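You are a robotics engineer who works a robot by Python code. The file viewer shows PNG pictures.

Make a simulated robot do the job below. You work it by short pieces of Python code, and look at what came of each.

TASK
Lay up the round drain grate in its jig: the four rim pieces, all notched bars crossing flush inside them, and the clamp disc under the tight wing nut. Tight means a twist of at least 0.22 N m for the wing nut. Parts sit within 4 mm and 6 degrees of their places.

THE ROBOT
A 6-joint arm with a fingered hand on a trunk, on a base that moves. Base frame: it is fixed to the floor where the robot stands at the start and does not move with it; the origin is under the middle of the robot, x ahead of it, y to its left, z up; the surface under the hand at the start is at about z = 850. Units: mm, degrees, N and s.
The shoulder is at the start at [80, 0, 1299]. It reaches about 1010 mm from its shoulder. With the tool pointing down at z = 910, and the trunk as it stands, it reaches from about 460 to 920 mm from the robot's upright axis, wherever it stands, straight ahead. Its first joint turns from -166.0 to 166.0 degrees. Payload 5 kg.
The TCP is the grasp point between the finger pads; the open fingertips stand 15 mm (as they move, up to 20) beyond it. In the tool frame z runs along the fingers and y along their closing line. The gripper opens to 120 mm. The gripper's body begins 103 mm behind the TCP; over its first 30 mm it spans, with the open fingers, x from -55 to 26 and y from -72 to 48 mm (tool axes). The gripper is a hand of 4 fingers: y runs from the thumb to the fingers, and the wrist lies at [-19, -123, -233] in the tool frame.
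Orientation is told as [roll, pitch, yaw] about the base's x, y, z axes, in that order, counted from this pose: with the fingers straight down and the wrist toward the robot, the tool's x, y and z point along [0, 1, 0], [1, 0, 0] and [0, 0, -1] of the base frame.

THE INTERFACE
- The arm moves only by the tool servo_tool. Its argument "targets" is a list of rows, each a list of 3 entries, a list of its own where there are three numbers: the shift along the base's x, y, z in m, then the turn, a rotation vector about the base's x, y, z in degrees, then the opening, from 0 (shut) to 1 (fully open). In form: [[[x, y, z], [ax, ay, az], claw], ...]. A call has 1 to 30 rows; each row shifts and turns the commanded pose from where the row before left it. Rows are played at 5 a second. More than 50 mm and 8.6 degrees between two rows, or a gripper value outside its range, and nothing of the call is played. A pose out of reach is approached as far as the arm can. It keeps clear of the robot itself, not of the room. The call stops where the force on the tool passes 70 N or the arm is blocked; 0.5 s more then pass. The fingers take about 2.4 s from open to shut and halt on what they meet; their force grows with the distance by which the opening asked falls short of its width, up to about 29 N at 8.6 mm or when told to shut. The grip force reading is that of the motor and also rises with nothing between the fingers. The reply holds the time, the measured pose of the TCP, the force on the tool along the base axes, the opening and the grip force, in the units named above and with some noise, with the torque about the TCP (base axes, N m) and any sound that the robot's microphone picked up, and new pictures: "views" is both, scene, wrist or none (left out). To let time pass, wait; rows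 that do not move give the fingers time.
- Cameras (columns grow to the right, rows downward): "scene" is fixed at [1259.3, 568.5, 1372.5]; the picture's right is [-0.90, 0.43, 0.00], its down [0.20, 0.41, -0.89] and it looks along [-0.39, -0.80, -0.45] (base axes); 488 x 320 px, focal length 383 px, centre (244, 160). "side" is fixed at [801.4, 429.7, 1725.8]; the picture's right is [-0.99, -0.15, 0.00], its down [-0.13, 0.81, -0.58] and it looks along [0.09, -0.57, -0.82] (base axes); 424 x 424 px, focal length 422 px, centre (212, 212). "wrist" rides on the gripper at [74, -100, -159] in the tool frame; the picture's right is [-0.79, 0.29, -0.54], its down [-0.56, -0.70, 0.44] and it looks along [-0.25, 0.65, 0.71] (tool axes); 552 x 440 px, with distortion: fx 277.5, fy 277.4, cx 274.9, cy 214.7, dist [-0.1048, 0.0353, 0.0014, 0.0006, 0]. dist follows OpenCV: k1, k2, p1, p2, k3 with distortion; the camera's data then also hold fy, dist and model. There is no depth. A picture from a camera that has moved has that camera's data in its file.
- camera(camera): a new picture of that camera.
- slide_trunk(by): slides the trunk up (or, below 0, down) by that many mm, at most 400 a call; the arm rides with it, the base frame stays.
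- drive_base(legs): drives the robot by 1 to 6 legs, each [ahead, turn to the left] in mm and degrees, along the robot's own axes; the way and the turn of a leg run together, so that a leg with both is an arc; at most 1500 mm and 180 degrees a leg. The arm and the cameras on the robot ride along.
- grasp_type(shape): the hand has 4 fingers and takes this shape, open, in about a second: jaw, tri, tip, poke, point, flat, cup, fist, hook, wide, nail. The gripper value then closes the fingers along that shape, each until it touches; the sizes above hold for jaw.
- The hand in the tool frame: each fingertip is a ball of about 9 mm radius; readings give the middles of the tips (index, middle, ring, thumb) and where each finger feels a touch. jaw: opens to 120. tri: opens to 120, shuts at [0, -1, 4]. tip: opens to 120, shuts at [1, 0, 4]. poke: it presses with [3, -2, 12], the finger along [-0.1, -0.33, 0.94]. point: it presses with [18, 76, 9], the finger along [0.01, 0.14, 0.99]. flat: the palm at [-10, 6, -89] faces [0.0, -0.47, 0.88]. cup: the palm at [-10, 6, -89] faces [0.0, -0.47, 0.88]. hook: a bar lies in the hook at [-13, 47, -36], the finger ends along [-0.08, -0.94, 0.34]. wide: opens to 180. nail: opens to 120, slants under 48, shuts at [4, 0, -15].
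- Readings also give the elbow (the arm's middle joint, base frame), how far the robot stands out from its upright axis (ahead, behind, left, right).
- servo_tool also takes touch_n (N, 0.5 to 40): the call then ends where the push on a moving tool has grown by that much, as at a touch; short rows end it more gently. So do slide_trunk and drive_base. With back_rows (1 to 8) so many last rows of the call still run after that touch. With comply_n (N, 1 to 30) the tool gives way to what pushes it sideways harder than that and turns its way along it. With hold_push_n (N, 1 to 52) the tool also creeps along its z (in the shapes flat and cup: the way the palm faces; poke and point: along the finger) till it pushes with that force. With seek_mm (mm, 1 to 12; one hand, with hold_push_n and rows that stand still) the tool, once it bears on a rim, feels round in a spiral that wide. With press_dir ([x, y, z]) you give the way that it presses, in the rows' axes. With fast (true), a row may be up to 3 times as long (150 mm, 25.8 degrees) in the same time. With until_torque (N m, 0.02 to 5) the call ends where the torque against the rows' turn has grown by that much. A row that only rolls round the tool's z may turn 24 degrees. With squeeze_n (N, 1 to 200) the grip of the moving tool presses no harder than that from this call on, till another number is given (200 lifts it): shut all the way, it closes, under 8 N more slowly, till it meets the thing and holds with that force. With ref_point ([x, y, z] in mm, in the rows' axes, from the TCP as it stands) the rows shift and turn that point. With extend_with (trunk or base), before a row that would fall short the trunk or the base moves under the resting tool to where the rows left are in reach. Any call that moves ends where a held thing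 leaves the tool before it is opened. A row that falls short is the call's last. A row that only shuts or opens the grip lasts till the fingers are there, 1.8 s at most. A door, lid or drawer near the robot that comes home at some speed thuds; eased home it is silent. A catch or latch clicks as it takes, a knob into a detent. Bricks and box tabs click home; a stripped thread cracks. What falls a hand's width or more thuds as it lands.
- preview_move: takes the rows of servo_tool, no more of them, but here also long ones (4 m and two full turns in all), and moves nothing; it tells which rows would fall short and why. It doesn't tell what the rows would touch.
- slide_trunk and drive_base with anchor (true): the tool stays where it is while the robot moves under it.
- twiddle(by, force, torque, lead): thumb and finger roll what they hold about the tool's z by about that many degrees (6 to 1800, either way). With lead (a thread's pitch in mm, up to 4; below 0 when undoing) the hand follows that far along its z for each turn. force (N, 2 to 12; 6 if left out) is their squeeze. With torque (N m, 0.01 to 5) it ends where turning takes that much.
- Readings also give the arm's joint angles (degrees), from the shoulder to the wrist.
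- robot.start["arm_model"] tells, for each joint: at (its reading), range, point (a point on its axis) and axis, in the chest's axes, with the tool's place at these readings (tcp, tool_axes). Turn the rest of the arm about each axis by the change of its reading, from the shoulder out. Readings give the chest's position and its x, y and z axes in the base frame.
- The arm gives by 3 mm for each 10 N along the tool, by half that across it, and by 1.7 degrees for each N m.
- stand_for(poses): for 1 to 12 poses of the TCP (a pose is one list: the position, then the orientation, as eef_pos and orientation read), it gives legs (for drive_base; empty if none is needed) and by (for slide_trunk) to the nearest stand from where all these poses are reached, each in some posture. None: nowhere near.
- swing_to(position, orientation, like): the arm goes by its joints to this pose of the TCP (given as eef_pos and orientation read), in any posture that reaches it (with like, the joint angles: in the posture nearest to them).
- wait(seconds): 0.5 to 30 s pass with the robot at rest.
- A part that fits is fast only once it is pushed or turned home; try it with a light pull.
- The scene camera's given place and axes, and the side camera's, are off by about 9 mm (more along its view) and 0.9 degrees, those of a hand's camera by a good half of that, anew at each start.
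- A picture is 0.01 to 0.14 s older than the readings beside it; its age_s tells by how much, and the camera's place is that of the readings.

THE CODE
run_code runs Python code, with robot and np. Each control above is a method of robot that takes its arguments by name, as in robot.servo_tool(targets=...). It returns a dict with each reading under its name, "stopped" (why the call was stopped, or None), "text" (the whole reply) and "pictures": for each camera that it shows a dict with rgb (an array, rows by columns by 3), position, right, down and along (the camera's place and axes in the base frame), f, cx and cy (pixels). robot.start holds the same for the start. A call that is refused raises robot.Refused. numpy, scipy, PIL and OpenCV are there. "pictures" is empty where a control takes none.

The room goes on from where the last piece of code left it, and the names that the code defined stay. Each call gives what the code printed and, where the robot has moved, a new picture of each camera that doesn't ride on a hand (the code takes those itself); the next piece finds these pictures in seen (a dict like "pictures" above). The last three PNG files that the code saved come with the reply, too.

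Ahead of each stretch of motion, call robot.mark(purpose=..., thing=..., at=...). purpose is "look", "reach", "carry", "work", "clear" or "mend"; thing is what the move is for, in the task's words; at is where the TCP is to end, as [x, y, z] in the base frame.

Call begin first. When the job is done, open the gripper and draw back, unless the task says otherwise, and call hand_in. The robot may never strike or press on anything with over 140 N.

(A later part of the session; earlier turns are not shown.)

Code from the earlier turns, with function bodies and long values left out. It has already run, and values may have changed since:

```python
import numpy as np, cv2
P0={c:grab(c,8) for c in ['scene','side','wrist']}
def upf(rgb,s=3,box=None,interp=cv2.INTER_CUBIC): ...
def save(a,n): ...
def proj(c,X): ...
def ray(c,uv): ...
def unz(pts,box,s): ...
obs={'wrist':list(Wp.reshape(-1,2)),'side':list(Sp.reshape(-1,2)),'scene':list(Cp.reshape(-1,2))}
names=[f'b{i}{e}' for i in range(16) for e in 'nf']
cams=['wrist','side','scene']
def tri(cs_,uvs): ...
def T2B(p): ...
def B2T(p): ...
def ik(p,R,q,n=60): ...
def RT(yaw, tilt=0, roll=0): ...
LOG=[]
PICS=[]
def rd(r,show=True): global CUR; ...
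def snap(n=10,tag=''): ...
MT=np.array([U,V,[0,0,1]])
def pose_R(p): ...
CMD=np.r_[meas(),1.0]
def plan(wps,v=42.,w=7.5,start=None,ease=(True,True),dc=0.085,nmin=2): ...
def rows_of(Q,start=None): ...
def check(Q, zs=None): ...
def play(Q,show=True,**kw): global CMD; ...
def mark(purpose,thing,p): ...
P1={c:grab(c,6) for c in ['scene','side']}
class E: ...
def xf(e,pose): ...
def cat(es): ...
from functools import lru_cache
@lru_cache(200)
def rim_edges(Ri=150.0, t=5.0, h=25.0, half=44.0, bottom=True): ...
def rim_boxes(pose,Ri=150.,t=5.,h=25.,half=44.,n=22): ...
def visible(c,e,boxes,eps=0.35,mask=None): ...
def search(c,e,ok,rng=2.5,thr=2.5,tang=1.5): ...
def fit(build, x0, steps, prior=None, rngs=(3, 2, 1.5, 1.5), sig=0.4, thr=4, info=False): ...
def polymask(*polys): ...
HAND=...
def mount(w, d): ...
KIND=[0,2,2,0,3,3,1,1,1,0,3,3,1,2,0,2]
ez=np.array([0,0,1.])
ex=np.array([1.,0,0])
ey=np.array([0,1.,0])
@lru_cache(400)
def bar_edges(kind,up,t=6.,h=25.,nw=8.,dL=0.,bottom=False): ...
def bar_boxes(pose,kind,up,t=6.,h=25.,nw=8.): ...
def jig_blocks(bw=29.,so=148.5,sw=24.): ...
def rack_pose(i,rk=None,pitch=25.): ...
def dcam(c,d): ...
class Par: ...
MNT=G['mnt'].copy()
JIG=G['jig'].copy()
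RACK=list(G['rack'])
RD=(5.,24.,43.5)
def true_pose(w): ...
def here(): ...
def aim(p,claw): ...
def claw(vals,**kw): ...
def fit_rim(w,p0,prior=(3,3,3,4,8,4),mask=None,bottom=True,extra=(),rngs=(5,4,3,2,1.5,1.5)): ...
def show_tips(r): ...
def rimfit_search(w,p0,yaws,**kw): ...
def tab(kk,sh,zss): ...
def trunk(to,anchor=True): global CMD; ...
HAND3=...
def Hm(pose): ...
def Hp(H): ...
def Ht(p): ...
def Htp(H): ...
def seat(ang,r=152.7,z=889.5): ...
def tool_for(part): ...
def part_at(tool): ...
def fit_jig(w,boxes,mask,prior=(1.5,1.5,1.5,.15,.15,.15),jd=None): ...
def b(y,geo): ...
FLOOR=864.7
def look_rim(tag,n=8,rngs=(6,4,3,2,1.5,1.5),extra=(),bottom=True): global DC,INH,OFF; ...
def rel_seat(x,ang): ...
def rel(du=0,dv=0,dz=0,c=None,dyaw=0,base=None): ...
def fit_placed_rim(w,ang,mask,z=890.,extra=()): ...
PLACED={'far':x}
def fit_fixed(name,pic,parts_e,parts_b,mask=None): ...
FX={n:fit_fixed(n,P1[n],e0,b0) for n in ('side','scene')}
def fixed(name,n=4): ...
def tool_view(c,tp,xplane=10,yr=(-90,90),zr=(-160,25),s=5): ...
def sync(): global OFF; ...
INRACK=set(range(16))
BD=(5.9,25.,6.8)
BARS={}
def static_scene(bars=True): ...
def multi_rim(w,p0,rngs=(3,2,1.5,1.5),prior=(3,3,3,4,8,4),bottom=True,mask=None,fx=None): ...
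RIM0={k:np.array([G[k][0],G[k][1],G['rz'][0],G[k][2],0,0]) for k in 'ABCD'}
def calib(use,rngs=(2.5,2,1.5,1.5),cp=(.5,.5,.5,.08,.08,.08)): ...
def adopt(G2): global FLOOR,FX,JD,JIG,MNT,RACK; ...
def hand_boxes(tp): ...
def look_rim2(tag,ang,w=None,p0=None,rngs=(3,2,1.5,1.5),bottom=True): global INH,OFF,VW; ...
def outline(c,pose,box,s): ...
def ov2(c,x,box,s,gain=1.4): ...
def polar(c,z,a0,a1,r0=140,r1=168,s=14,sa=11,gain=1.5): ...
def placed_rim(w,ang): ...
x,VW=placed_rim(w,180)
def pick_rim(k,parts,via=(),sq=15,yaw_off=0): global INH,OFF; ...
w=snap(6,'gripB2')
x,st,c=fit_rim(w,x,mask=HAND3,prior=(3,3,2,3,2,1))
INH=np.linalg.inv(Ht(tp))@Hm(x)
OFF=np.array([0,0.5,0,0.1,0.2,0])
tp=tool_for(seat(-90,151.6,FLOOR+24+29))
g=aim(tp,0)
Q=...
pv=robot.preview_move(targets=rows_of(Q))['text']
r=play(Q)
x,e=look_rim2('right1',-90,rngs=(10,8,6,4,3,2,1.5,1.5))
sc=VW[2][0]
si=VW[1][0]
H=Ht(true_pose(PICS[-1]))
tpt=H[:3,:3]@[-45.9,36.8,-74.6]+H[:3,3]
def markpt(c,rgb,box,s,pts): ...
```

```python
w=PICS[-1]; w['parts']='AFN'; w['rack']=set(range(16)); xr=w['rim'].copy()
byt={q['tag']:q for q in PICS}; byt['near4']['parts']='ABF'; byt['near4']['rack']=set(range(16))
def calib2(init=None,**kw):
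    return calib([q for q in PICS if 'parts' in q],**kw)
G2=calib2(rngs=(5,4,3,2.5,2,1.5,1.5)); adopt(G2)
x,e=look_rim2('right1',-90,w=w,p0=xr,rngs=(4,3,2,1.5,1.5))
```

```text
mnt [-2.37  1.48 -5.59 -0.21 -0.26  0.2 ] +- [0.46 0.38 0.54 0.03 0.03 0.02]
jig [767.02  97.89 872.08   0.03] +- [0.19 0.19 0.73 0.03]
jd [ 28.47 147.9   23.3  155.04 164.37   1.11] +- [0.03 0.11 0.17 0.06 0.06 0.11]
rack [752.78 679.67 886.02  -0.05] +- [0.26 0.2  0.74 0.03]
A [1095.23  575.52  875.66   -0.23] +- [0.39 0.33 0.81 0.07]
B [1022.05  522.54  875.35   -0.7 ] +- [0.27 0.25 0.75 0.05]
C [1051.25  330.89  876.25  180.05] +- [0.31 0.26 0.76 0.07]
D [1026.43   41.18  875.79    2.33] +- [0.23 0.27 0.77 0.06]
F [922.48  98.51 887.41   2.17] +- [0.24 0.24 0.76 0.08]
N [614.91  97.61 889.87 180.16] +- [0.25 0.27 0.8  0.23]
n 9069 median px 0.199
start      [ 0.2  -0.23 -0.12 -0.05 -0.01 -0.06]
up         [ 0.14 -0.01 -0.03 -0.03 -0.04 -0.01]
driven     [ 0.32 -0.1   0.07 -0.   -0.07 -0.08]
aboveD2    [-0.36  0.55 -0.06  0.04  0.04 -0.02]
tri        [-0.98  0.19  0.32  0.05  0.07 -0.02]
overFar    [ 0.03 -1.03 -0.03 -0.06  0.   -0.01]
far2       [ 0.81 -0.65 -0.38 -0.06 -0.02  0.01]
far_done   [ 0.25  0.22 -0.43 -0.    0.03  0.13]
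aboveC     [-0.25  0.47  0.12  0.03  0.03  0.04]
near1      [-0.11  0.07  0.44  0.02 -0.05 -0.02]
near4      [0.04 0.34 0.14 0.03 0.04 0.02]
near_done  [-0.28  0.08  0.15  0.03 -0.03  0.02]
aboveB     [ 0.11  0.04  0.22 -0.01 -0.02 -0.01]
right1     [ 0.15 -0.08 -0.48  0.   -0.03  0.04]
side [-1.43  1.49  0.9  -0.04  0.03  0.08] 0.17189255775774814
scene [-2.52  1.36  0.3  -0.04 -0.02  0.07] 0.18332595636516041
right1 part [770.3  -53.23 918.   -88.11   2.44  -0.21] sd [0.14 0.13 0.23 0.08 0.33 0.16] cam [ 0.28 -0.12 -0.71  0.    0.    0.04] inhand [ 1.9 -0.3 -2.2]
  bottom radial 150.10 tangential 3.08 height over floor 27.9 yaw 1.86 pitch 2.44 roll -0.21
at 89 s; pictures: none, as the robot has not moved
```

```python
RIM0['F']=seat(0,152.5,FLOOR+24); RIM0['N']=seat(180,152.5,FLOOR+24)
G2=calib2(rngs=(2.5,2,1.5,1.5,1.5)); adopt(G2)
x,e=look_rim2('right1',-90,w=w,p0=x,rngs=(3,2,1.5,1.5))
def seat_p(ang,rb,hb,pitch=0,tan=0):
    # the bottom of the apex at radius rb and hb over the floor
    s=seat(ang,rb,FLOOR+hb); H=Hm(s)@Hm([0,tan,0,0,pitch,0])@Hm([0,0,24,0,0,0]); return Hp(H)
tp=tool_for(seat_p(-90,151.5,20,-7.5)); print(tp.round(2)); g=aim(tp,0)
for p in (true_pose(w),tp,tool_for(seat_p(-90,151.5,3,-7.5))):
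    H=Ht(p); print([(H[:3,:3]@k+H[:3,3]).round(1) for k in ([-45.9,36.8,-74.6],[-47,44,-100])])
```

```text
mnt [-2.28  1.1  -6.2  -0.23 -0.3   0.22] +- [0.46 0.38 0.54 0.03 0.03 0.02]
jig [766.92  98.01 872.97   0.03] +- [0.19 0.19 0.73 0.03]
jd [ 28.47 148.32  23.26 154.75 164.58   1.04] +- [0.03 0.1  0.16 0.06 0.06 0.11]
rack [752.68 679.84 886.74  -0.04] +- [0.26 0.2  0.74 0.03]
A [1095.05  575.67  876.51   -0.2 ] +- [0.39 0.33 0.8  0.07]
B [1021.95  522.7   876.17   -0.68] +- [0.27 0.25 0.75 0.05]
C [1051.36  330.99  876.79  180.12] +- [0.31 0.26 0.76 0.07]
D [1026.72   41.4   876.38    2.33] +- [0.23 0.27 0.77 0.06]
F [918.85  97.12 890.85  -0.01] +- [0.22 0.23 0.75 0.06]
N [614.78  97.69 890.84 180.24] +- [0.25 0.27 0.8  0.22]
n 9051 median px 0.196
start      [ 0.16 -0.21 -0.09 -0.04  0.   -0.06]
up         [ 0.08  0.01 -0.02 -0.02 -0.02 -0.  ]
driven     [ 0.25 -0.04  0.13  0.01 -0.06 -0.07]
aboveD2    [-0.06  0.67 -0.31  0.04  0.02 -0.03]
tri        [-0.67  0.17  0.03  0.04  0.04 -0.01]
overFar    [-0.04 -1.08  0.02 -0.06  0.   -0.02]
far2       [ 0.68 -0.72 -0.32 -0.07 -0.02  0.01]
far_done   [ 0.16  0.16 -0.45  0.01  0.03  0.11]
aboveC     [-0.26  0.46  0.13  0.03  0.03  0.04]
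near1      [-0.15  0.08  0.49  0.02 -0.04 -0.02]
near4      [0.02 0.37 0.19 0.02 0.02 0.02]
near_done  [-0.29  0.09  0.21  0.03 -0.04  0.02]
aboveB     [ 0.05  0.04  0.24 -0.01 -0.01 -0.01]
right1     [ 0.06  0.   -0.32  0.02 -0.02  0.04]
side [-0.28  0.38  0.55 -0.02 -0.01  0.01] 0.17407890429100664
scene [-0.39  0.13  0.67 -0.   -0.01  0.02] 0.18277943184297546
right1 part [770.11 -53.19 918.75 -88.17   2.49  -0.24] sd [0.14 0.13 0.23 0.08 0.33 0.16] cam [ 0.09 -0.03 -0.5   0.01  0.    0.03] inhand [ 1.9 -0.3 -2.7]
  bottom radial 150.17 tangential 2.98 height over floor 27.8 yaw 1.80 pitch 2.49 roll -0.24
[765.08 -50.94 908.08 -92.64   7.47   0.14]
[array([722.4, -92.7, 989.9]), array([ 721.4, -101. , 1015. ])]
[array([717.8, -75.6, 986.7]), array([ 716.5,  -79.4, 1012.8])]
[array([717.8, -75.6, 969.7]), array([716.5, -79.4, 995.8])]
at 89 s; pictures: none, as the robot has not moved
```

```python
r=play(plan([g],v=4,w=3.5,nmin=4)); show_tips(r)
x,e=look_rim2('right2',-90,rngs=(6,4,3,2,1.5,1.5))
def ends(x,ang):
    # radial place and height of the bottom edge's middle line at the ends and the apex, and the ends' angles
    out=[]
    for a in (-43.5,-22,0,22,43.5):
        p=(Hm(x)@[152.5*np.cos(np.radians(a))-152.5,152.5*np.sin(np.radians(a)),-24,1])[:3]; d=p[:2]-JIG[:2]
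        out.append((np.hypot(*d),(np.degrees(np.arctan2(d[1],d[0]))-JIG[3]-ang+180)%360-180,p[2]-FLOOR))
    o=np.array(out); print('  r',o[:,0].round(2),'ang',o[[0,4],1].round(2),'h',o[:,2].round(1)); return o
ends(x,-90)
save(ov2(VW[0][0],x,(0,150,460,440),2.6,1.2),'a.png')
```

```text
t 90.4 pose [765.89, -53.44, 906.2, -92.55, 6.9, 0.7] err [1.16, -0.28, -1.37, -0.13, 0.13, -0.0] F [-0.4, -0.3, -3.0] M [-0.0, 0.04, 0.01] gap 0.0 ff 15.0 tips [11.0, 7.0, 5.4] [0.9, -9.7, 3.3] ['touch: [[9.8, 1.3, 4.4], [-11.1, 0.5, 5.5], -, [-0.5, -3.2, 3.0]]']
['finger_gap: 0.0', 'finger_force: 15.0', 'fingertips: [[11.0, 7.0, 5.4], [-11.2, 8.8, 5.4], [-32.9, -5.5, -78.0], [0.9, -9.7, 3.3]]', 'touch: [[9.8, 1.3, 4.4], [-11.1, 0.5, 5.5], -, [-0.5, -3.2, 3.0]]']
right2 part [767.69 -52.38 909.58 -89.44  -8.08   1.17] sd [0.14 0.17 0.26 0.09 0.27 0.19] cam [ 1.36  0.61 -0.8   0.01  0.03  0.05] inhand [ 1.5 -0.7 -3.7]
  bottom radial 153.76 tangential 1.22 height over floor 18.9 yaw 0.53 pitch -8.08 roll 1.17
  r [154.06 153.99 153.76 153.54 153.35] ang [-42.51  43.61] h [10.9 16.1 18.9 18.4 15.1]
at 90 s; pictures: scene, side, a.png
```

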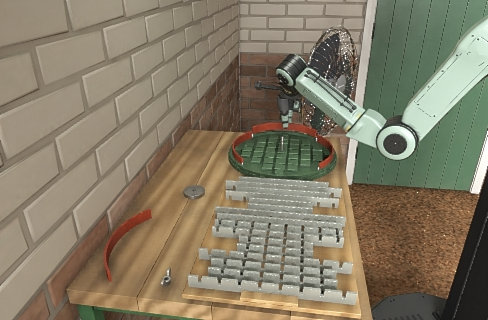

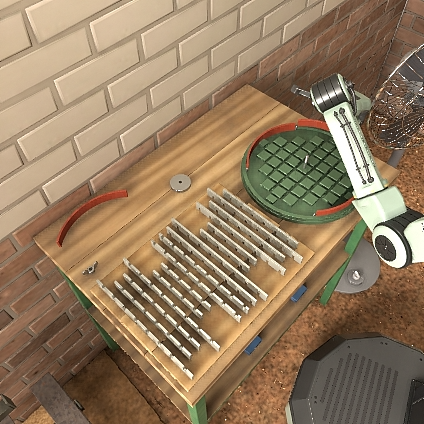

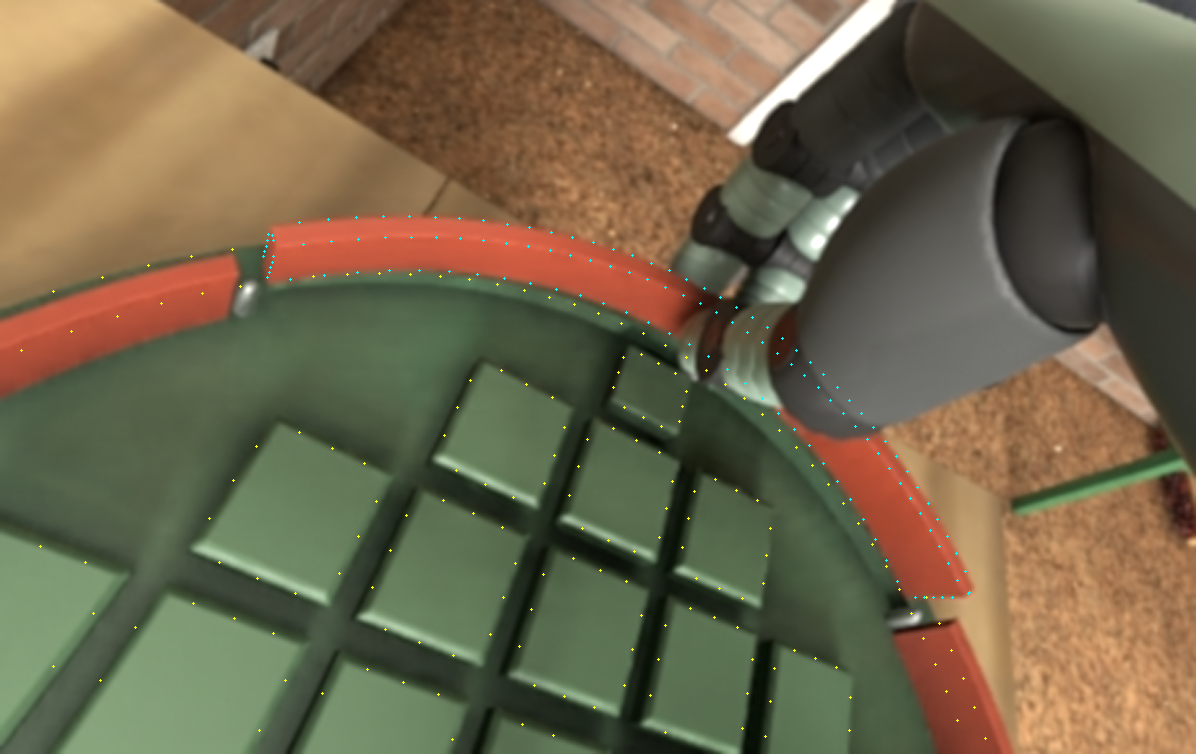

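```python
@lru_cache(300)
def jig_edges_raw(bw,so,sw,ri,ro,dl):
    e=E()
    for x,y,a,b in jig_blocks(bw,so,sw):
        for s in (-1,1):
            e.line([x+s*a,y-b,0],[x+s*a,y+b,0],ez,s*ex,3,10+(s<0),0.25); e.line([x-a,y+s*b,0],[x+a,y+s*b,0],ez,s*ey,3,12+(s<0),0.25)
    e.arc([0,0,dl],ri,0,357,-1,1,120,2); e.arc([0,0,dl],ro,0,357,1,1,120,3)
    return e.done()
CH=1.2
def jig_view(cpos,jig,jd,al):
    # bw is the size of the flat top; the seen edge lies a share al down the chamfer (per side: facing the camera, or turned away)
    e=xf(jig_edges_raw(*jd),[*jig,0,0]); P=e['P'].copy(); m=e['k']>=10
    D=cpos-P[m]; D/=np.linalg.norm(D,axis=1)[:,None]; hb=(D*e['B'][m]).sum(1); k=e['k'][m]-10
    f=np.clip(hb*6+.5,0,1); a=np.array(al)[k]*f+np.array(al)[4+k]*(1-f); a=a*np.clip((hb+D[:,2])/0.12,0,1)
    P[m]+=CH*a[:,None]*(e['B'][m]-ez); e['P']=P; return e
AL=np.array([.5,.2,1,.5]*2); JD2=(27.,147.3,22.,155.2,164.5,1.8)
def calib3(use,rngs=(2,1.5,1.5,1.5),cp=(.5,.5,.5,.06,.06,.06),verbose=True):
    pr=Par(); pr.add('mnt',MNT,[4,4,5,.5,.5,.5]); pr.add('jig',JIG,[5,5,5,1]); pr.add('jd',JD2,2); pr.add('al',AL,.4); pr.add('rack',RACK,[5,5,5,1])
    ks=sorted(set(''.join(q['parts'] for q in use)))
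    for k in ks: pr.add(k,RIM0[k][:4],[5,5,5,2])
    nG=len(pr.x); x=np.array(pr.x); xp=x.copy(); xp[:6]=0; xp[pr.n['al']]=[.5,.2,1,.5]*2; dc=np.zeros((len(use),6)); W0=1/np.array(pr.p)**2; Wc=1/np.array(cp)**2
    def model(g,q,geo):
        es=[jig_view(B2T(q['position']),g['jig'],tuple(g['jd']),g['al'])]; bx=[]
        for i in q['rack']:
            p=rack_pose(i,g['rack']); es.append(xf(bar_edges(KIND[i],i<8,*BD,0.3),p))
            if geo: bx+=bar_boxes(p,KIND[i],i<8,*BD)
        for k in q['parts']:
            p=[*g[k],0,0]; es.append(xf(rim_edges(150.,*RD,k in 'ABCD'),p))
            if geo: bx+=rim_boxes(p,150.,*RD)
        if geo and 'rim' in q: bx+=rim_boxes(q['rim'],148.,9,26,45)
        if geo: bx+=q.get('occ',[])
        return cat(es),bx
    for rng in rngs:
        g=pr.get(x); Js=[];rs=[]
        for i,q in enumerate(use):
            if 'lin' not in q: q['lin']=np.asarray(q['rgb'],np.float32)
            e,bx=model(g,q,True); c=dcam(mount(q,g['mnt']),dc[i]); c['lin']=q['lin']
            ok,_=visible(c,e,bx,mask=q['mask']); m=search(c,e,ok,rng,4)
            def f(xx,d,e=None):
                gg=pr.get(xx); e=e or model(gg,q,False)[0]; return ((proj(dcam(mount(q,gg['mnt']),d),e['P'][m[0]])-m[1])*m[2]).sum(1)
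            r=f(x,dc[i],e); J=np.zeros((len(r),nG+6*len(use)))
            for j in range(nG): J[:,j]=(f(x+np.eye(nG)[j]*.02,dc[i],e if j<6 else None)-r)/.02
            for j in range(6): J[:,nG+6*i+j]=(f(x,dc[i]+np.eye(6)[j]*.02,e)-r)/.02
            sc=np.sqrt(min(1,300/len(r))); Js.append(J*sc); rs.append((r,sc))
        J=np.vstack(Js); r=np.concatenate([a*b for a,b in rs]); sc=np.concatenate([np.full(len(a),b) for a,b in rs]); W=np.r_[W0,np.tile(Wc,len(use))]; z=np.r_[x-xp,dc.ravel()]; d=np.zeros(len(W))
        for it in range(6):
            rr=(r+J@d)/sc; wt=1/(1+(rr/max(.4,rng/3))**2); H=(J*wt[:,None]).T@J+np.diag(W); d=-np.linalg.solve(H,(J*wt[:,None]).T@r+W*z)
        x=x+d[:nG]; dc=dc+d[nG:].reshape(-1,6)
    g=pr.get(x)
    for k,v in g.items(): print(k,v.round(2),end='; ')
    print('med',np.median(np.abs(rr)).round(3),'cam rms',np.sqrt((dc**2).mean(0)).round(2))
    if verbose:
        for q,d,(r_,_) in zip(use,dc,rs): print('%-10s'%q['tag'],d.round(2),len(r_),np.median(np.abs(r_)).round(2))
    return g
w=PICS[-1]; w['parts']='AFN'; w['rack']=set(range(16))
G3=calib3([q for q in PICS if 'parts' in q],rngs=(2.5,2,2,1.5,1.5,1.5))
```

```text
mnt [-2.74  1.14 -7.41 -0.22 -0.33  0.27]; jig [766.37  97.72 874.24  -0.03]; jd [ 27.07 148.    21.1  155.48 164.76  -0.23]; al [ 1.    1.02  1.21 -0.22 -0.03  0.8   1.   -0.32]; rack [751.61 680.18 886.92  -0.02]; A [1093.97  576.16  877.     -0.15]; B [1020.9   523.17  876.71   -0.65]; C [1050.62  331.32  877.14  180.27]; D [1026.06   41.48  877.3     2.39]; F [918.48  97.89 890.88   0.43]; N [613.95  98.05 891.03 180.27]; med 0.18 cam rms [0.27 0.43 0.19 0.02 0.02 0.03]
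start      [ 0.13 -0.01 -0.3  -0.01  0.01 -0.05] 2250 0.18
up         [ 0.03  0.23 -0.13  0.01 -0.    0.  ] 2311 0.17
driven     [ 0.36  0.19  0.17  0.03 -0.05 -0.04] 829 0.15
aboveD2    [ 0.1   0.35 -0.1   0.02  0.    0.  ] 168 0.11
tri        [-0.47 -0.06  0.23  0.01  0.01  0.01] 106 0.14
overFar    [-0.27 -1.18  0.22 -0.04  0.   -0.03] 224 0.16
far2       [ 0.45 -0.78 -0.17 -0.05 -0.01 -0.02] 223 0.16
far_done   [-0.06  0.28 -0.14 -0.01  0.03  0.07] 333 0.14
aboveC     [-0.32  0.49  0.07  0.02  0.03  0.03] 179 0.13
near1      [-0.08 -0.05  0.34  0.01 -0.02 -0.02] 635 0.25
near4      [0.15 0.38 0.02 0.01 0.02 0.02] 652 0.21
near_done  [-0.23  0.1   0.02  0.02 -0.02  0.01] 806 0.23
aboveB     [-0.05 -0.04  0.14 -0.   -0.   -0.  ] 191 0.09
right1     [-0.13 -0.18 -0.09 -0.    0.01  0.02] 171 0.21
right2     [ 0.47  0.23 -0.29  0.02 -0.01  0.02] 169 0.2
at 90 s; pictures: none, as the robot has not moved
```

```python
def adopt3(g):
    global MNT,JIG,JD2,AL,RACK,FLOOR
    MNT=g['mnt'].copy(); JIG=g['jig'].copy(); JD2=tuple(g['jd']); AL=g['al'].copy(); RACK=list(g['rack'])
    for k in RIM0:
        if k in g: RIM0[k][:4]=g[k]
    for k,n in (('F','far'),('N','near'),('R','right'),('L','left')):
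        if k in g: PLACED[n]=RIM0[k].copy()
    FLOOR=np.mean([p[2] for p in PLACED.values()])-24
    for n in FX:
        c0=FX[n]; es=[jig_view(c0['position'],JIG,JD2,AL)]; bx=[]
        for i in range(16): p=rack_pose(i); es.append(xf(bar_edges(KIND[i],i<8,*BD,0.3),p)); bx+=bar_boxes(p,KIND[i],i<8,*BD)
        for k in 'ABCD': es.append(xf(rim_edges(150.,*RD),RIM0[k])); bx+=rim_boxes(RIM0[k])
        d,st=fit(lambda d,geo:[(dcam(c0,d),cat(es),bx,None)],np.zeros(6),0.02,[8,8,8,.6,.6,.6],rngs=(2,1.5,1.25,1,1),thr=4); FX[n]=dcam(c0,d)
adopt3(G3)
def static_scene(cpos,bars=True):
    es=[jig_view(cpos,JIG,JD2,AL)]; bx=[]
    for p in PLACED.values(): es.append(xf(rim_edges(150.,*RD,False),p)); bx+=rim_boxes(p,150.,*RD)
    for i in INRACK:
        p=rack_pose(i); bx+=bar_boxes(p,KIND[i],i<8,*BD)
        if bars: es.append(xf(bar_edges(KIND[i],i<8,*BD,0.3),p))
    for i,p in BARS.items(): es.append(xf(bar_edges(KIND[i],i<8,*BD,0.3),p)); bx+=bar_boxes(p,KIND[i],i<8,*BD)
    return cat(es),bx
def multi_rim(w,p0,rngs=(3,2,1.5,1.5),prior=(3,3,3,4,8,4),bottom=True,mask=None,fx=None):
    mask=HAND3 if mask is None else mask
    tp=true_pose(w); hb=hand_boxes(tp); c0=mount(w,MNT); es,bs=static_scene(c0['position'])
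    fx=fx or [fixed('side'),fixed('scene')]; ef=[static_scene(c['position'])[0] for c in fx]
    def b(y,geo):
        e=xf(rim_edges(150.,*RD,bottom),y[:6]); bx=rim_boxes(y[:6],150.,*RD)+bs if geo else None
        return [(dcam(c0,y[6:12]),cat([e,es]),bx,mask)]+[(dcam(c,np.r_[y[12+3*k:15+3*k],0,0,0]),cat([e,ef[k]]),bx+hb if geo else None,None) for k,c in enumerate(fx)]
    y,st=fit(b,np.r_[p0,np.zeros(12)],0.02,list(prior)+[.6,.6,0.4,.05,.05,.05]+[0.5]*6,rngs=rngs,thr=3.5)
    return y,st,b(y,True),fx
def ov2(c,x,box,s,gain=1.4):
    im=np.ascontiguousarray(upf(c['rgb']*gain,s,box)); es,bs=static_scene(c['position'])
    for e,col in ((xf(rim_edges(150.,*RD),x),(0,255,255)),(es,(255,255,0))):
        ok,_=visible(c,e,rim_boxes(x,150.,*RD)+bs)
        for p in (proj(c,e['P'][ok])-box[:2]+0.5)*s-0.5: cv2.circle(im,(int(p[0]),int(p[1])),1,col,-1)
    return im
x,e=look_rim2('right2',-90,w=w,p0=x+[-.5,0,0.5,0,0,0],rngs=(3,2,1.5,1.5)); ends(x,-90)
print([ends(PLACED[n],a)[0,0] for n,a in (('far',0),('near',180))][:0])
g=aim(tool_for(seat_p(-90,151.6,15.5,-7.5)),0); print((g-CMD).round(2))
r=play(plan([g],v=2.5,w=2,nmin=3))
x,e=look_rim2('right3',-90); ends(x,-90)
save(ov2(VW[0][0],x,(40,200,420,420),3.3,1.2),'a.png')
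```

```text
right2 part [767.44 -51.78 910.47 -89.49  -8.06   1.06] sd [0.13 0.17 0.25 0.09 0.27 0.19] cam [ 0.49  0.26 -0.27  0.01 -0.01  0.02] inhand [ 2.  -1.6 -4.2]
  bottom radial 152.87 tangential 1.63 height over floor 19.8 yaw 0.54 pitch -8.06 roll 1.06
  r [153.12 153.01 152.88 152.88 153.  ] ang [-42.63  43.95] h [12.  17.2 19.8 19.2 15.8]
  r [152.9  152.51 152.11 151.78 151.55] ang [-43.4  43.8] h [-0.1 -0.1 -0.1 -0.1 -0.1]
  r [153.16 152.82 152.42 152.03 151.72] ang [-43.5   43.54] h [0.1 0.1 0.1 0.1 0.1]
[]
[-1.25  1.1  -4.2  -0.55 -0.5  -1.09  0.  ]
t 91.5 pose [763.83, -52.18, 903.0, -92.95, 6.6, -0.6] err [0.35, -0.13, -0.37, 0.02, 0.33, -0.22] F [1.1, 0.2, -2.8] M [-0.01, -0.02, 0.0] gap 0.0 ff 15.2 tips [11.0, 7.0, 5.4] [0.9, -9.7, 3.3] ['touch: [[10.0, 2.1, 5.9], [-10.6, 0.8, 4.9], -, [-1.0, -2.0, 2.8]]']
right3 part [766.64 -50.38 906.81 -89.77  -7.56  -0.2 ] sd [0.12 0.16 0.24 0.09 0.28 0.18] cam [-0.21 -0.78 -0.22 -0.01  0.   -0.01] inhand [ 2.1 -1.6 -4.1]
  bottom radial 151.27 tangential 0.29 height over floor 16.1 yaw 0.26 pitch -7.56 roll -0.20
  r [152.12 151.58 151.27 151.32 151.62] ang [-43.59  43.86] h [10.9 14.8 16.1 14.4 10.2]
at 92 s; pictures: scene, side, a.png
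```

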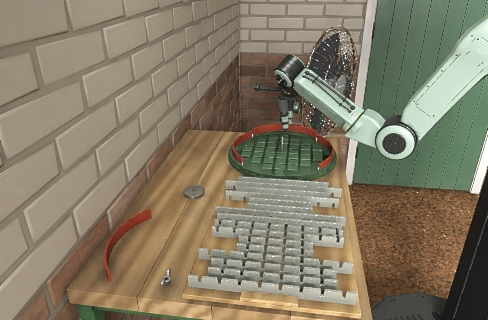

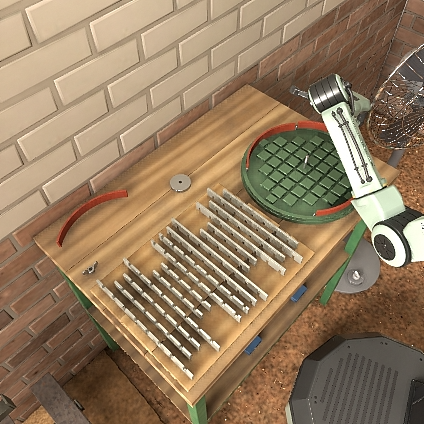

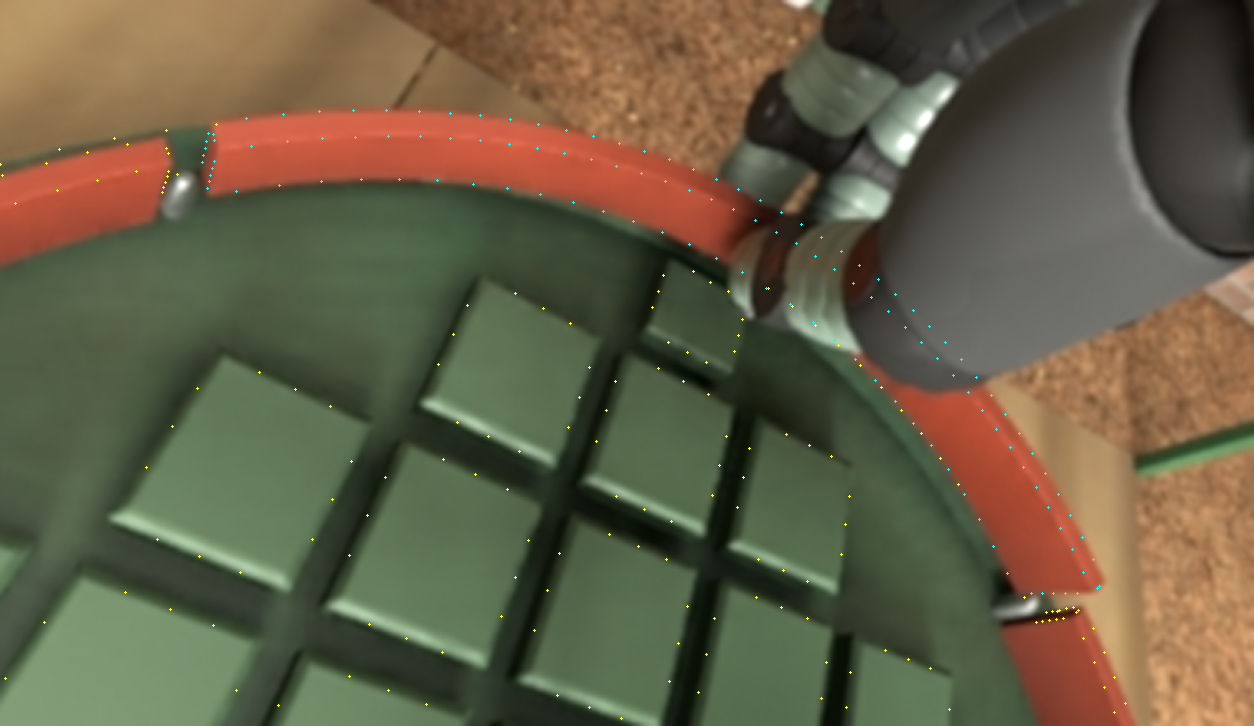

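```python
g1=rel(-0.2,0,-4,dyaw=-0.2); g2=rel(-0.2,-0.4,-10.5,dyaw=-0.2); g3=rel(-0.2,-3.2,-17,dyaw=-0.2)
r=play(plan([g1,g2,g3],v=2.2,nmin=3,ease=(False,True)),touch_n=7)
x,e=look_rim2('right4',-90,rngs=(8,6,4,3,2,1.5,1.5)); ends(x,-90)
save(ov2(VW[0][0],x,(40,200,420,420),3,1.2),'a.png')
```

```text
t 94.4 pose [764.57, -54.7, 887.1, -93.05, 6.5, -0.5] err [1.29, 0.55, 0.73, 0.12, 0.23, -0.12] F [0.6, -0.8, 0.7] M [-0.01, -0.02, -0.01] gap 0.1 ff 14.6 tips [11.0, 7.0, 5.4] [-0.4, -8.8, 3.4] ['touch: [[9.8, 0.8, 4.4], [-11.0, 2.6, 4.6], -, [-0.1, -4.0, 5.1]]', "stopped in row 10: the force on the tool changed by as much as was asked; the commanded pose now lies on the row's line, as far along as the tool got"]
right4 part [765.29 -52.8  893.62 -90.41  -1.74   0.  ] sd [0.11 0.17 0.24 0.11 0.26 0.18] cam [ 1.07 -0.82 -0.01 -0.01 -0.03 -0.02] inhand [ 1.5 -1.7 -5.7]
  bottom radial 151.25 tangential -0.99 height over floor 2.7 yaw -0.38 pitch -1.74 roll 0.00
  r [151.6  151.35 151.26 151.36 151.62] ang [-44.2   43.44] h [1.4 2.3 2.7 2.3 1.4]
at 94 s; pictures: scene, side, a.png
```

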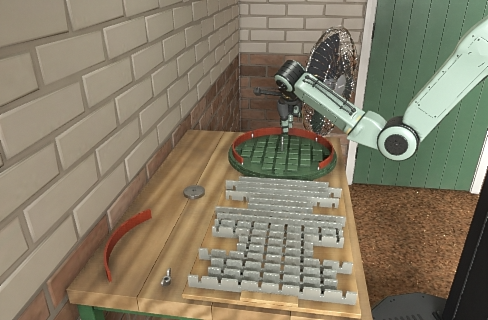

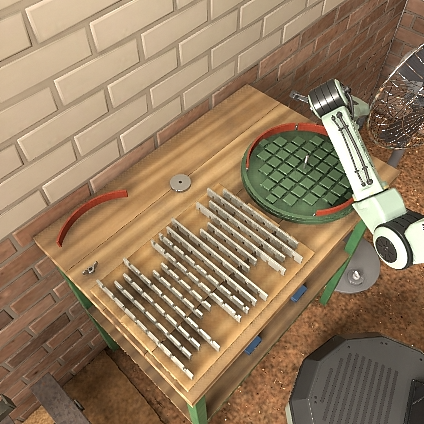

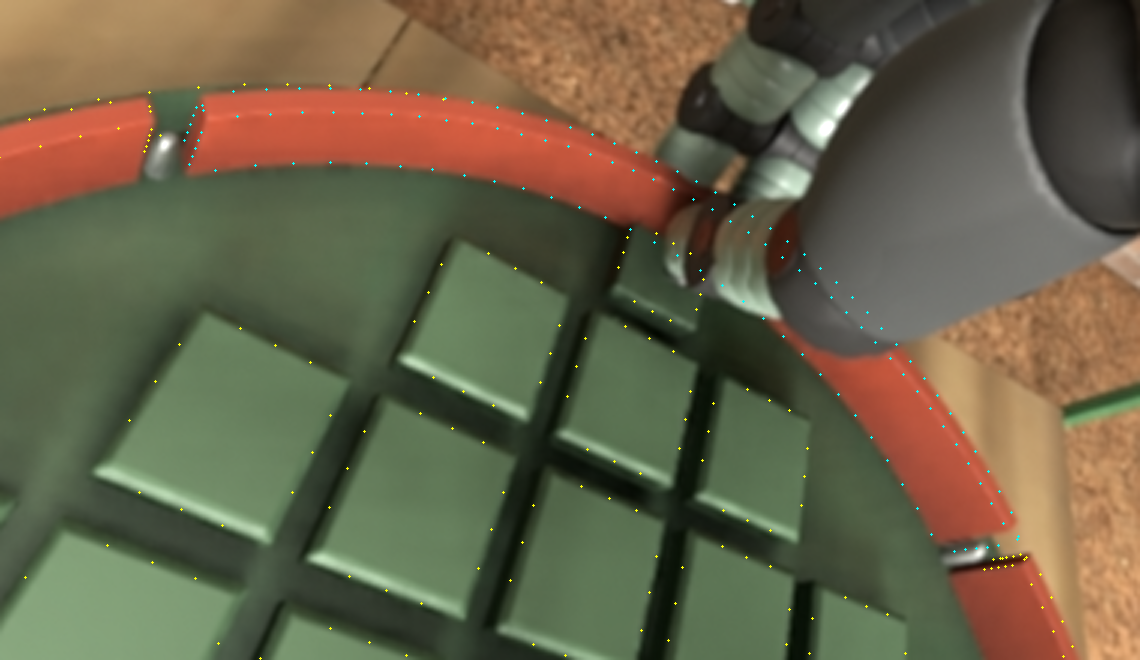

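```python
mark('work','rim piece',rel(0.6,-1.8))
r=play([rel(0.3,-1,-0.2),rel(0.6,-1.9,-0.4)])
mark('clear','rim piece',rel(6,14,45))
r=claw([0.13],show=False)
g=rel(8,16,48,0.2); g[3:6]=[-88,6,0]
r=play(plan([rel(0.5,0.5,18,0.15),g],v=20))
w=snap(8,'right_done'); w['mask']=HAND
x,VW=placed_rim(w,-90); ends(x,-90); PLACED['right']=x; RIM0['R']=np.r_[x[:4],0,0]; w['parts']='AFNR'; w['rack']=set(range(16))
save(ov2(VW[0][0],x,(0,180,450,440),2.6,1.2),'a.png')
```

```text
t 95.1 pose [764.76, -55.17, 887.1, -93.05, 6.5, -0.5] err [-0.4, 1.43, 0.4, 0.0, 0.0, 0.0] F [-0.2, 1.2, 2.2] M [0.09, -0.07, -0.03] gap 0.1 ff 14.5 tips [11.0, 7.0, 5.4] [-0.4, -8.8, 3.4] ['touch: [[9.7, 1.3, 3.5], [-11.3, 0.9, 4.7], -, [0.7, -4.4, 5.5]]']
t 98.7 pose [771.99, -39.99, 935.3, -88.05, 6.2, 0.2] err [-1.17, 0.6, 0.6, -0.05, 0.2, 0.2] F [0.1, -0.9, 0.5] M [-0.01, -0.02, 0.01] gap 23.4 ff 0.2 tips [11.9, 21.5, 5.2] [-0.2, -22.9, 3.9] []
cam [-0.34 -1.13 -0.93 -0.01 -0.01 -0.01] sd [0.12 0.17 0.25 0.11 0.29 0.18]
  bottom radial 152.79 tangential 0.27 height over floor 1.8 yaw 0.16 pitch -0.34 roll 0.37
  r [152.82 152.83 152.79 152.71 152.6 ] ang [-43.31  43.54] h [0.9 1.4 1.8 2.1 2.3]
at 99 s; pictures: scene, side, a.png
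```

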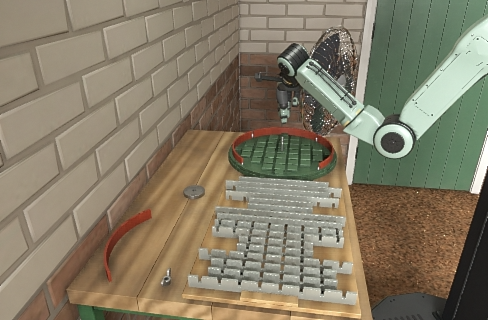

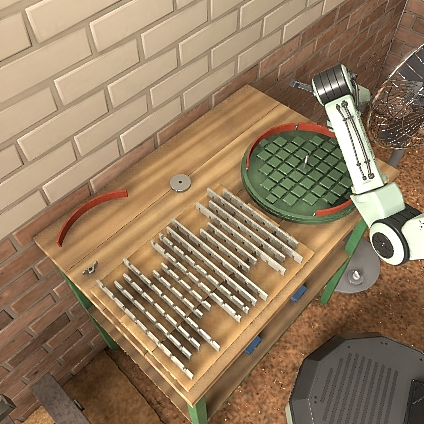

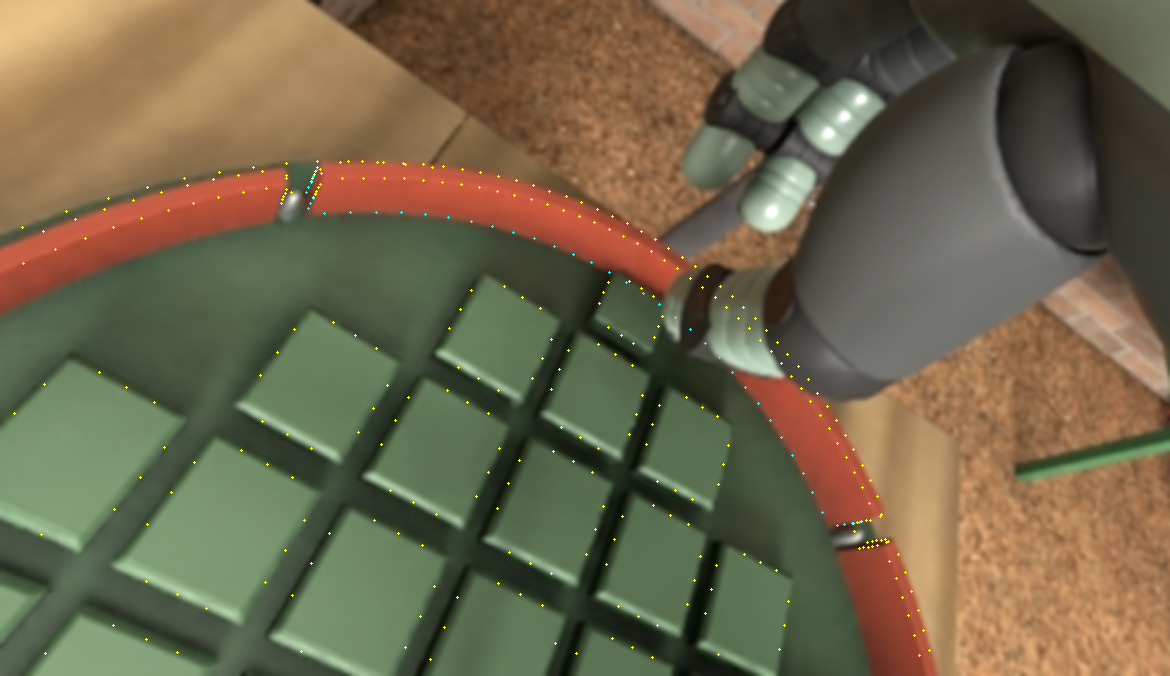

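```python
A=RIM0['A']; mark('reach','rim piece',[A[0]+17,A[1],870])
r=rd(robot.grasp_type(shape='poke')); show_tips(r); CMD[6]=1.0
sync(); print(OFF.round(2))
tipc=np.array(r['fingertips'][0])
def poke_at(p,yaw,tilt,roll=0):
    R=MT@RT(yaw,tilt,roll); return np.r_[np.array(p)-R@tipc,yaw,tilt,roll]
OFF=np.array([0.5,0.5,-1,0,0,0])
g=aim(poke_at([A[0]+6,A[1],905],14,33),1.0)
Q=plan([np.r_[810,20,965,-80,8,0,1],np.r_[930,300,975,-30,20,0,1],np.r_[g[0]-25,g[1]-20,935,10,32,0,1],g],v=44); print(check(Q))
Q2=plan([aim(poke_at([A[0]+17,A[1],885],14,33),1.0),aim(poke_at([A[0]+17,A[1],868],14,33),1.0)],start=g,v=10)
print(robot.preview_move(targets=rows_of(np.vstack([Q,Q2])))['text'])
save(tool_view(fixed('side'),here(),0),'a.png')
w=snap(4,'poke'); save(upf(w['rgb'],2,(150,100,552,440)),'b.png')
```

```text
t 100.3 T [771.2 -41.5 935.8] rpy [0.1, -6.3, -122.1] F [0.2, 0.3, 0.2] M [-0.02, -0.02, 0.0] gap 0.1 ff 0.1 stop None
['finger_gap: 0.1', 'finger_force: 0.1', 'fingertips: [[3.0, 7.4, 4.5], [-12.4, -4.4, -51.2], [-33.4, -9.1, -60.1], [12.2, 0.4, -44.5]]']
[-2.21  1.13  1.68 -0.04  0.37  0.03]
n 20 q4min 53 q6min -105 elbow 977 err 0.0 q5 -43..-17 q7 18..50
every row is in reach
fingertips at the last pose, as now bent (base frame): [[1242.0, -146.0, 868.0], [1200.0, -146.0, 909.0], [1184.0, -163.0, 914.0], [1213.0, -126.0, 906.0]]
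at 100 s; pictures: scene, side, a.png, b.png
```

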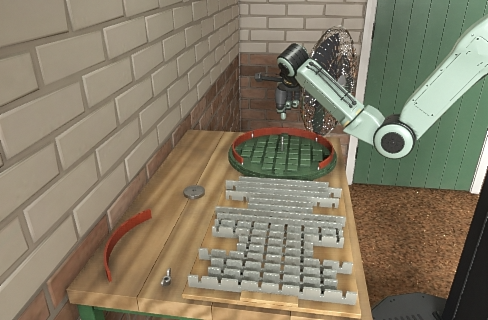

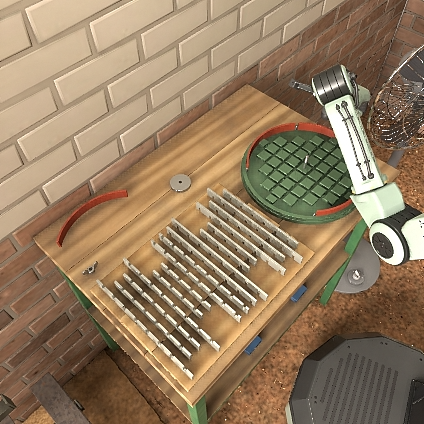

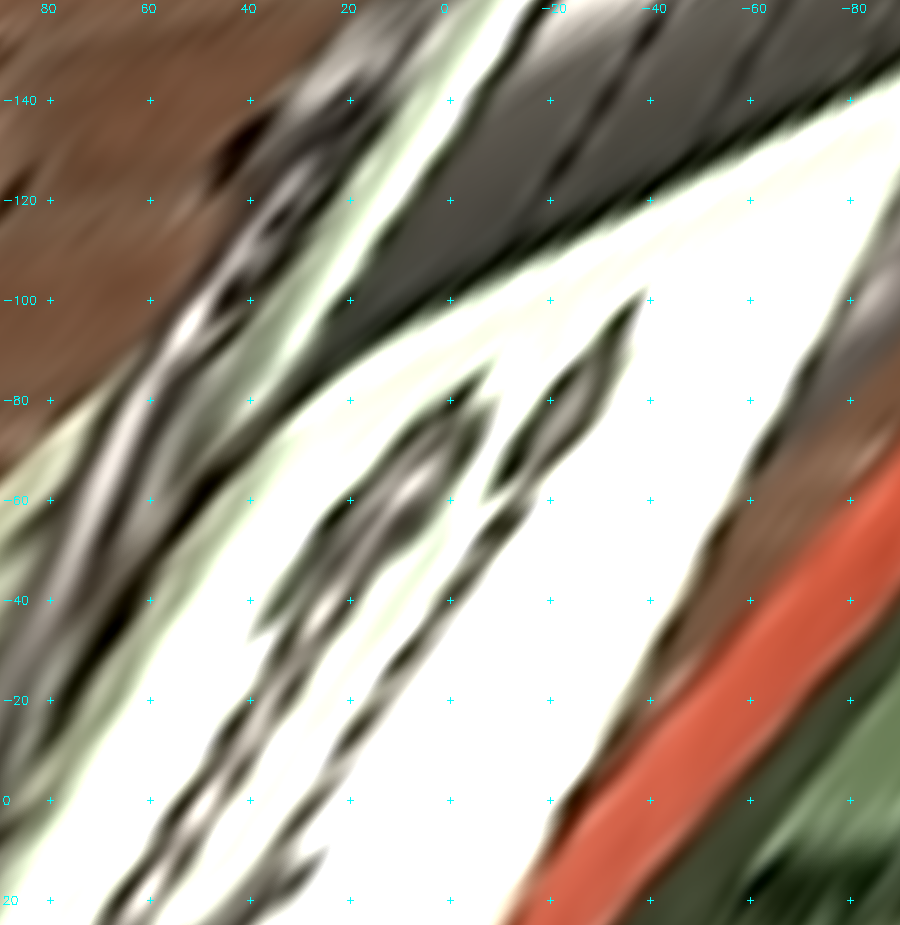

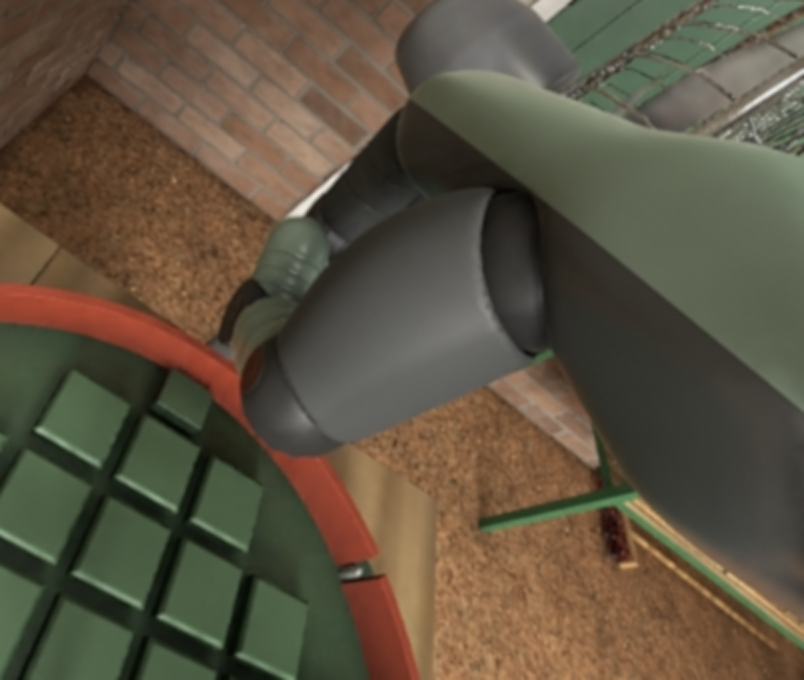

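```python
def seg_d(p,a,b):
    t=np.clip((p-a)@(b-a)/((b-a)@(b-a)),0,1); return np.linalg.norm(p-a-t*(b-a))
def check(Q,zs=None):
    Rc=np.array(CUR['chest axes']).T; pc=np.array(CUR['chest position'],float).copy()
    if zs: pc[2]=zs
    q=np.array(CUR['joint angles'],float); out=[]
    for b in Q:
        q,e,pts=ik(Rc.T@(T2B(b[:3])-pc),Rc.T@pose_R(b),q,30); el=B2T(Rc@pts[2]+pc); wr=B2T(Rc@pts[4]+pc)
        S=el+np.linspace(0,1,12)[:,None]*(wr-el); cl=np.min(np.hypot(np.maximum(0,583-S[:,0]),S[:,2]-890))-68
        H=Ht(b); hp=(np.array([[-50,45,-100],[-50,40,-75],[74,-100,-159],[-12,60,-38]])@H[:3,:3].T+H[:3,3])
        fan=min(np.min(S[:,1]-68+90+np.maximum(0,S[:,0]-68-725)),np.min(hp[:,1]-[0,0,25,0]+90+np.maximum(0,hp[:,0]-750)))
        out.append((q[3],q[5],cl,e,fan))
    o=np.array(out); return 'n %d q4min %.0f q6min %.0f arm-over-bench %.0f fan %.0f err %.1f'%(len(Q),o[:,0].min(),o[:,1].min(),o[:,2].min(),o[:,4].min(),o[:,3].max())
print(check(Q)); print(check(np.vstack([Q,Q2])))
r=play(Q); h=sync(); print('tip',(Ht(h)@np.r_[tipc,1])[:3].round(1))
w=snap(8,'overA'); c=mount(w,MNT)
POKE=polymask([(552,170),(470,158),(400,130),(360,130),(300,180),(272,205),(245,265),(262,315),(300,335),(350,325),(425,284),(455,340),(500,388),(552,412)])
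x,st,c=fit_rim(w,A,mask=POKE,prior=(3,3,2,2,.3,.3),rngs=(4,3,2,1.5,1.5)); print(x.round(2),st['n'],st['med'])
sc=fixed('scene'); save(np.hstack([upf(sc['rgb']*1.2,5,(70,150,210,290)),upf(w['rgb'],1.6)[:700]]),'a.png')
```

```text
n 20 q4min 53 q6min -105 arm-over-bench 66 fan 22 err 0.0
n 27 q4min 39 q6min -105 arm-over-bench 39 fan 22 err 0.0
t 104.8 pose [1090.12, 570.86, 904.8, 13.85, 33.2, 0.1] err [-1.68, 0.2, -0.94, -0.15, 0.2, 0.1] F [0.0, -0.6, -0.8] M [0.01, -0.01, -0.01] gap 0.1 ff 0.1 tips [4.2, -0.1, 4.0] [8.7, -4.3, -48.8] []
tip [1098.9  574.6  904.6]
[1092.64  574.65  876.92   -0.43    0.04    0.07] 103 0.16445835551419943
at 105 s; pictures: scene, side, a.png
```

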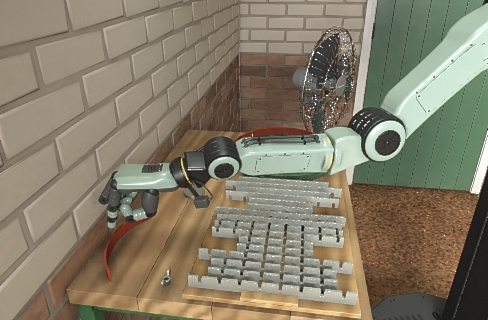

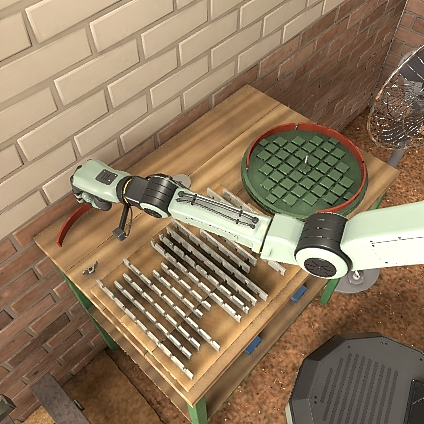

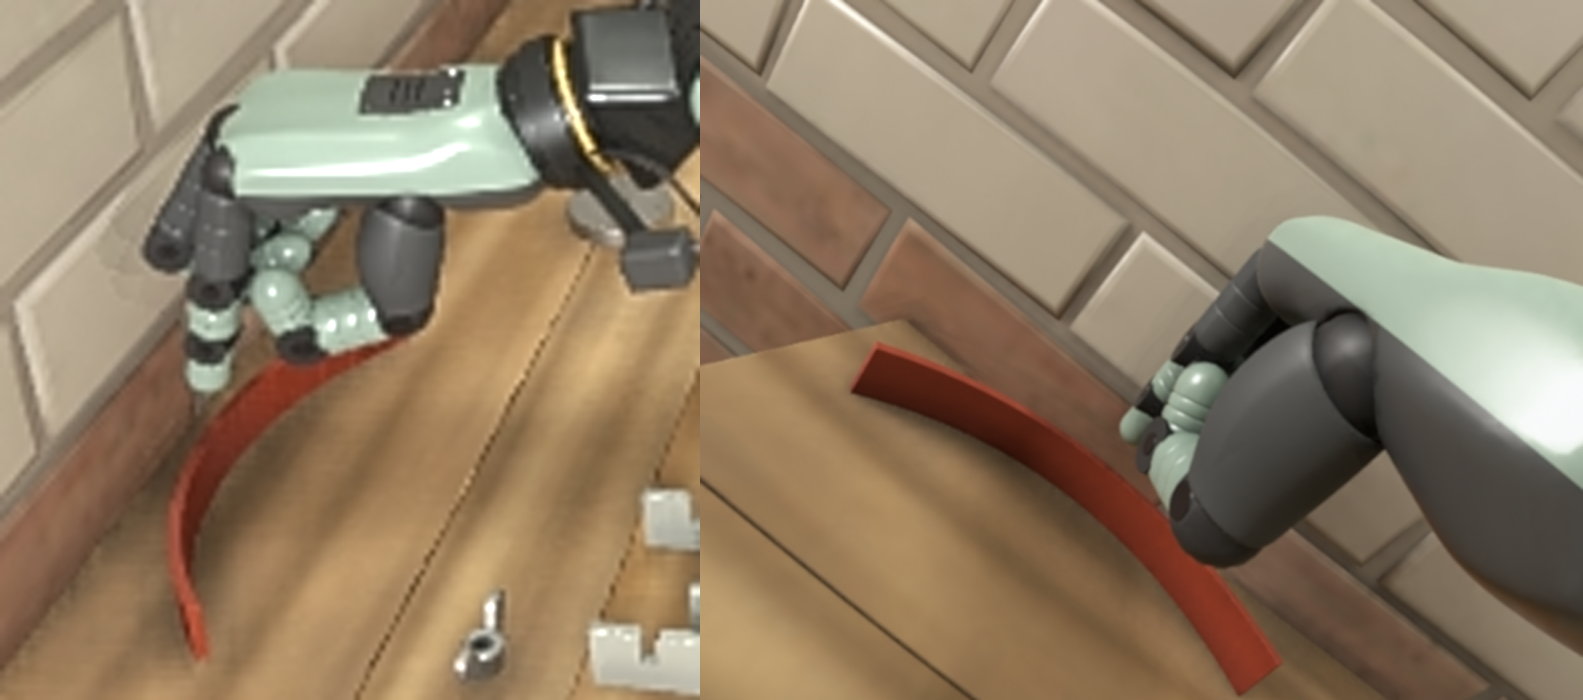

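```python
for n in ('wall1','wall2','wall3','wall5','wall6'):
    i=names.index(n); print(tri([mount(PICS[0],MNT),FX['side'],FX['scene']],[obs[c][i] for c in cams]).round(1))
H=Ht(h); Hi=np.linalg.inv(H)
def on_tool_plane(c,uv,xp):
    o=Hi[:3,:3]@c['position']+Hi[:3,3]; d=Hi[:3,:3]@ray(c,uv)[0]; p=o+d*(xp-o[0])/d[0]; return p.round(1),(H[:3,:3]@p+H[:3,3]).round(1)
print('mid PIP centre',on_tool_plane(sc,unz((168,248),(70,150),5),-12),on_tool_plane(sc,unz((168,248),(70,150),5),-4))
print('idx PIP centre',on_tool_plane(sc,unz((215,290),(70,150),5),14))
print('idx tip',on_tool_plane(sc,unz((208,372),(70,150),5),4))
print('thumb IP',on_tool_plane(sc,unz((303,342),(70,150),5),12))
print((H@[4.2,-0.1,4,1]).round(1))
```

```text
[1129.9  633.2  973.2]
[1129.7  406.7  969.2]
[1129.4  520.8 1048.2]
[1130.2  633.8 1121.4]
[1130.6  404.8 1121.4]
mid PIP centre (array([-12. ,  40. , -33.3]), array([1108.8,  561.4,  954. ])) (array([ -4. ,  40.4, -38.8]), array([1104.4,  568.5,  958.8]))
idx PIP centre (array([ 14. ,  17.3, -42. ]), array([1079.6,  581. ,  949. ]))
idx tip (array([4. , 1.9, 3.5]), array([1093.6,  574.3,  902.4]))
thumb IP (array([ 12. , -24. , -34.8]), array([1050.3,  571.9,  920.3]))
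[1092.2  574.2  900.9    1. ]
at 105 s; pictures: none, as the robot has not moved
```

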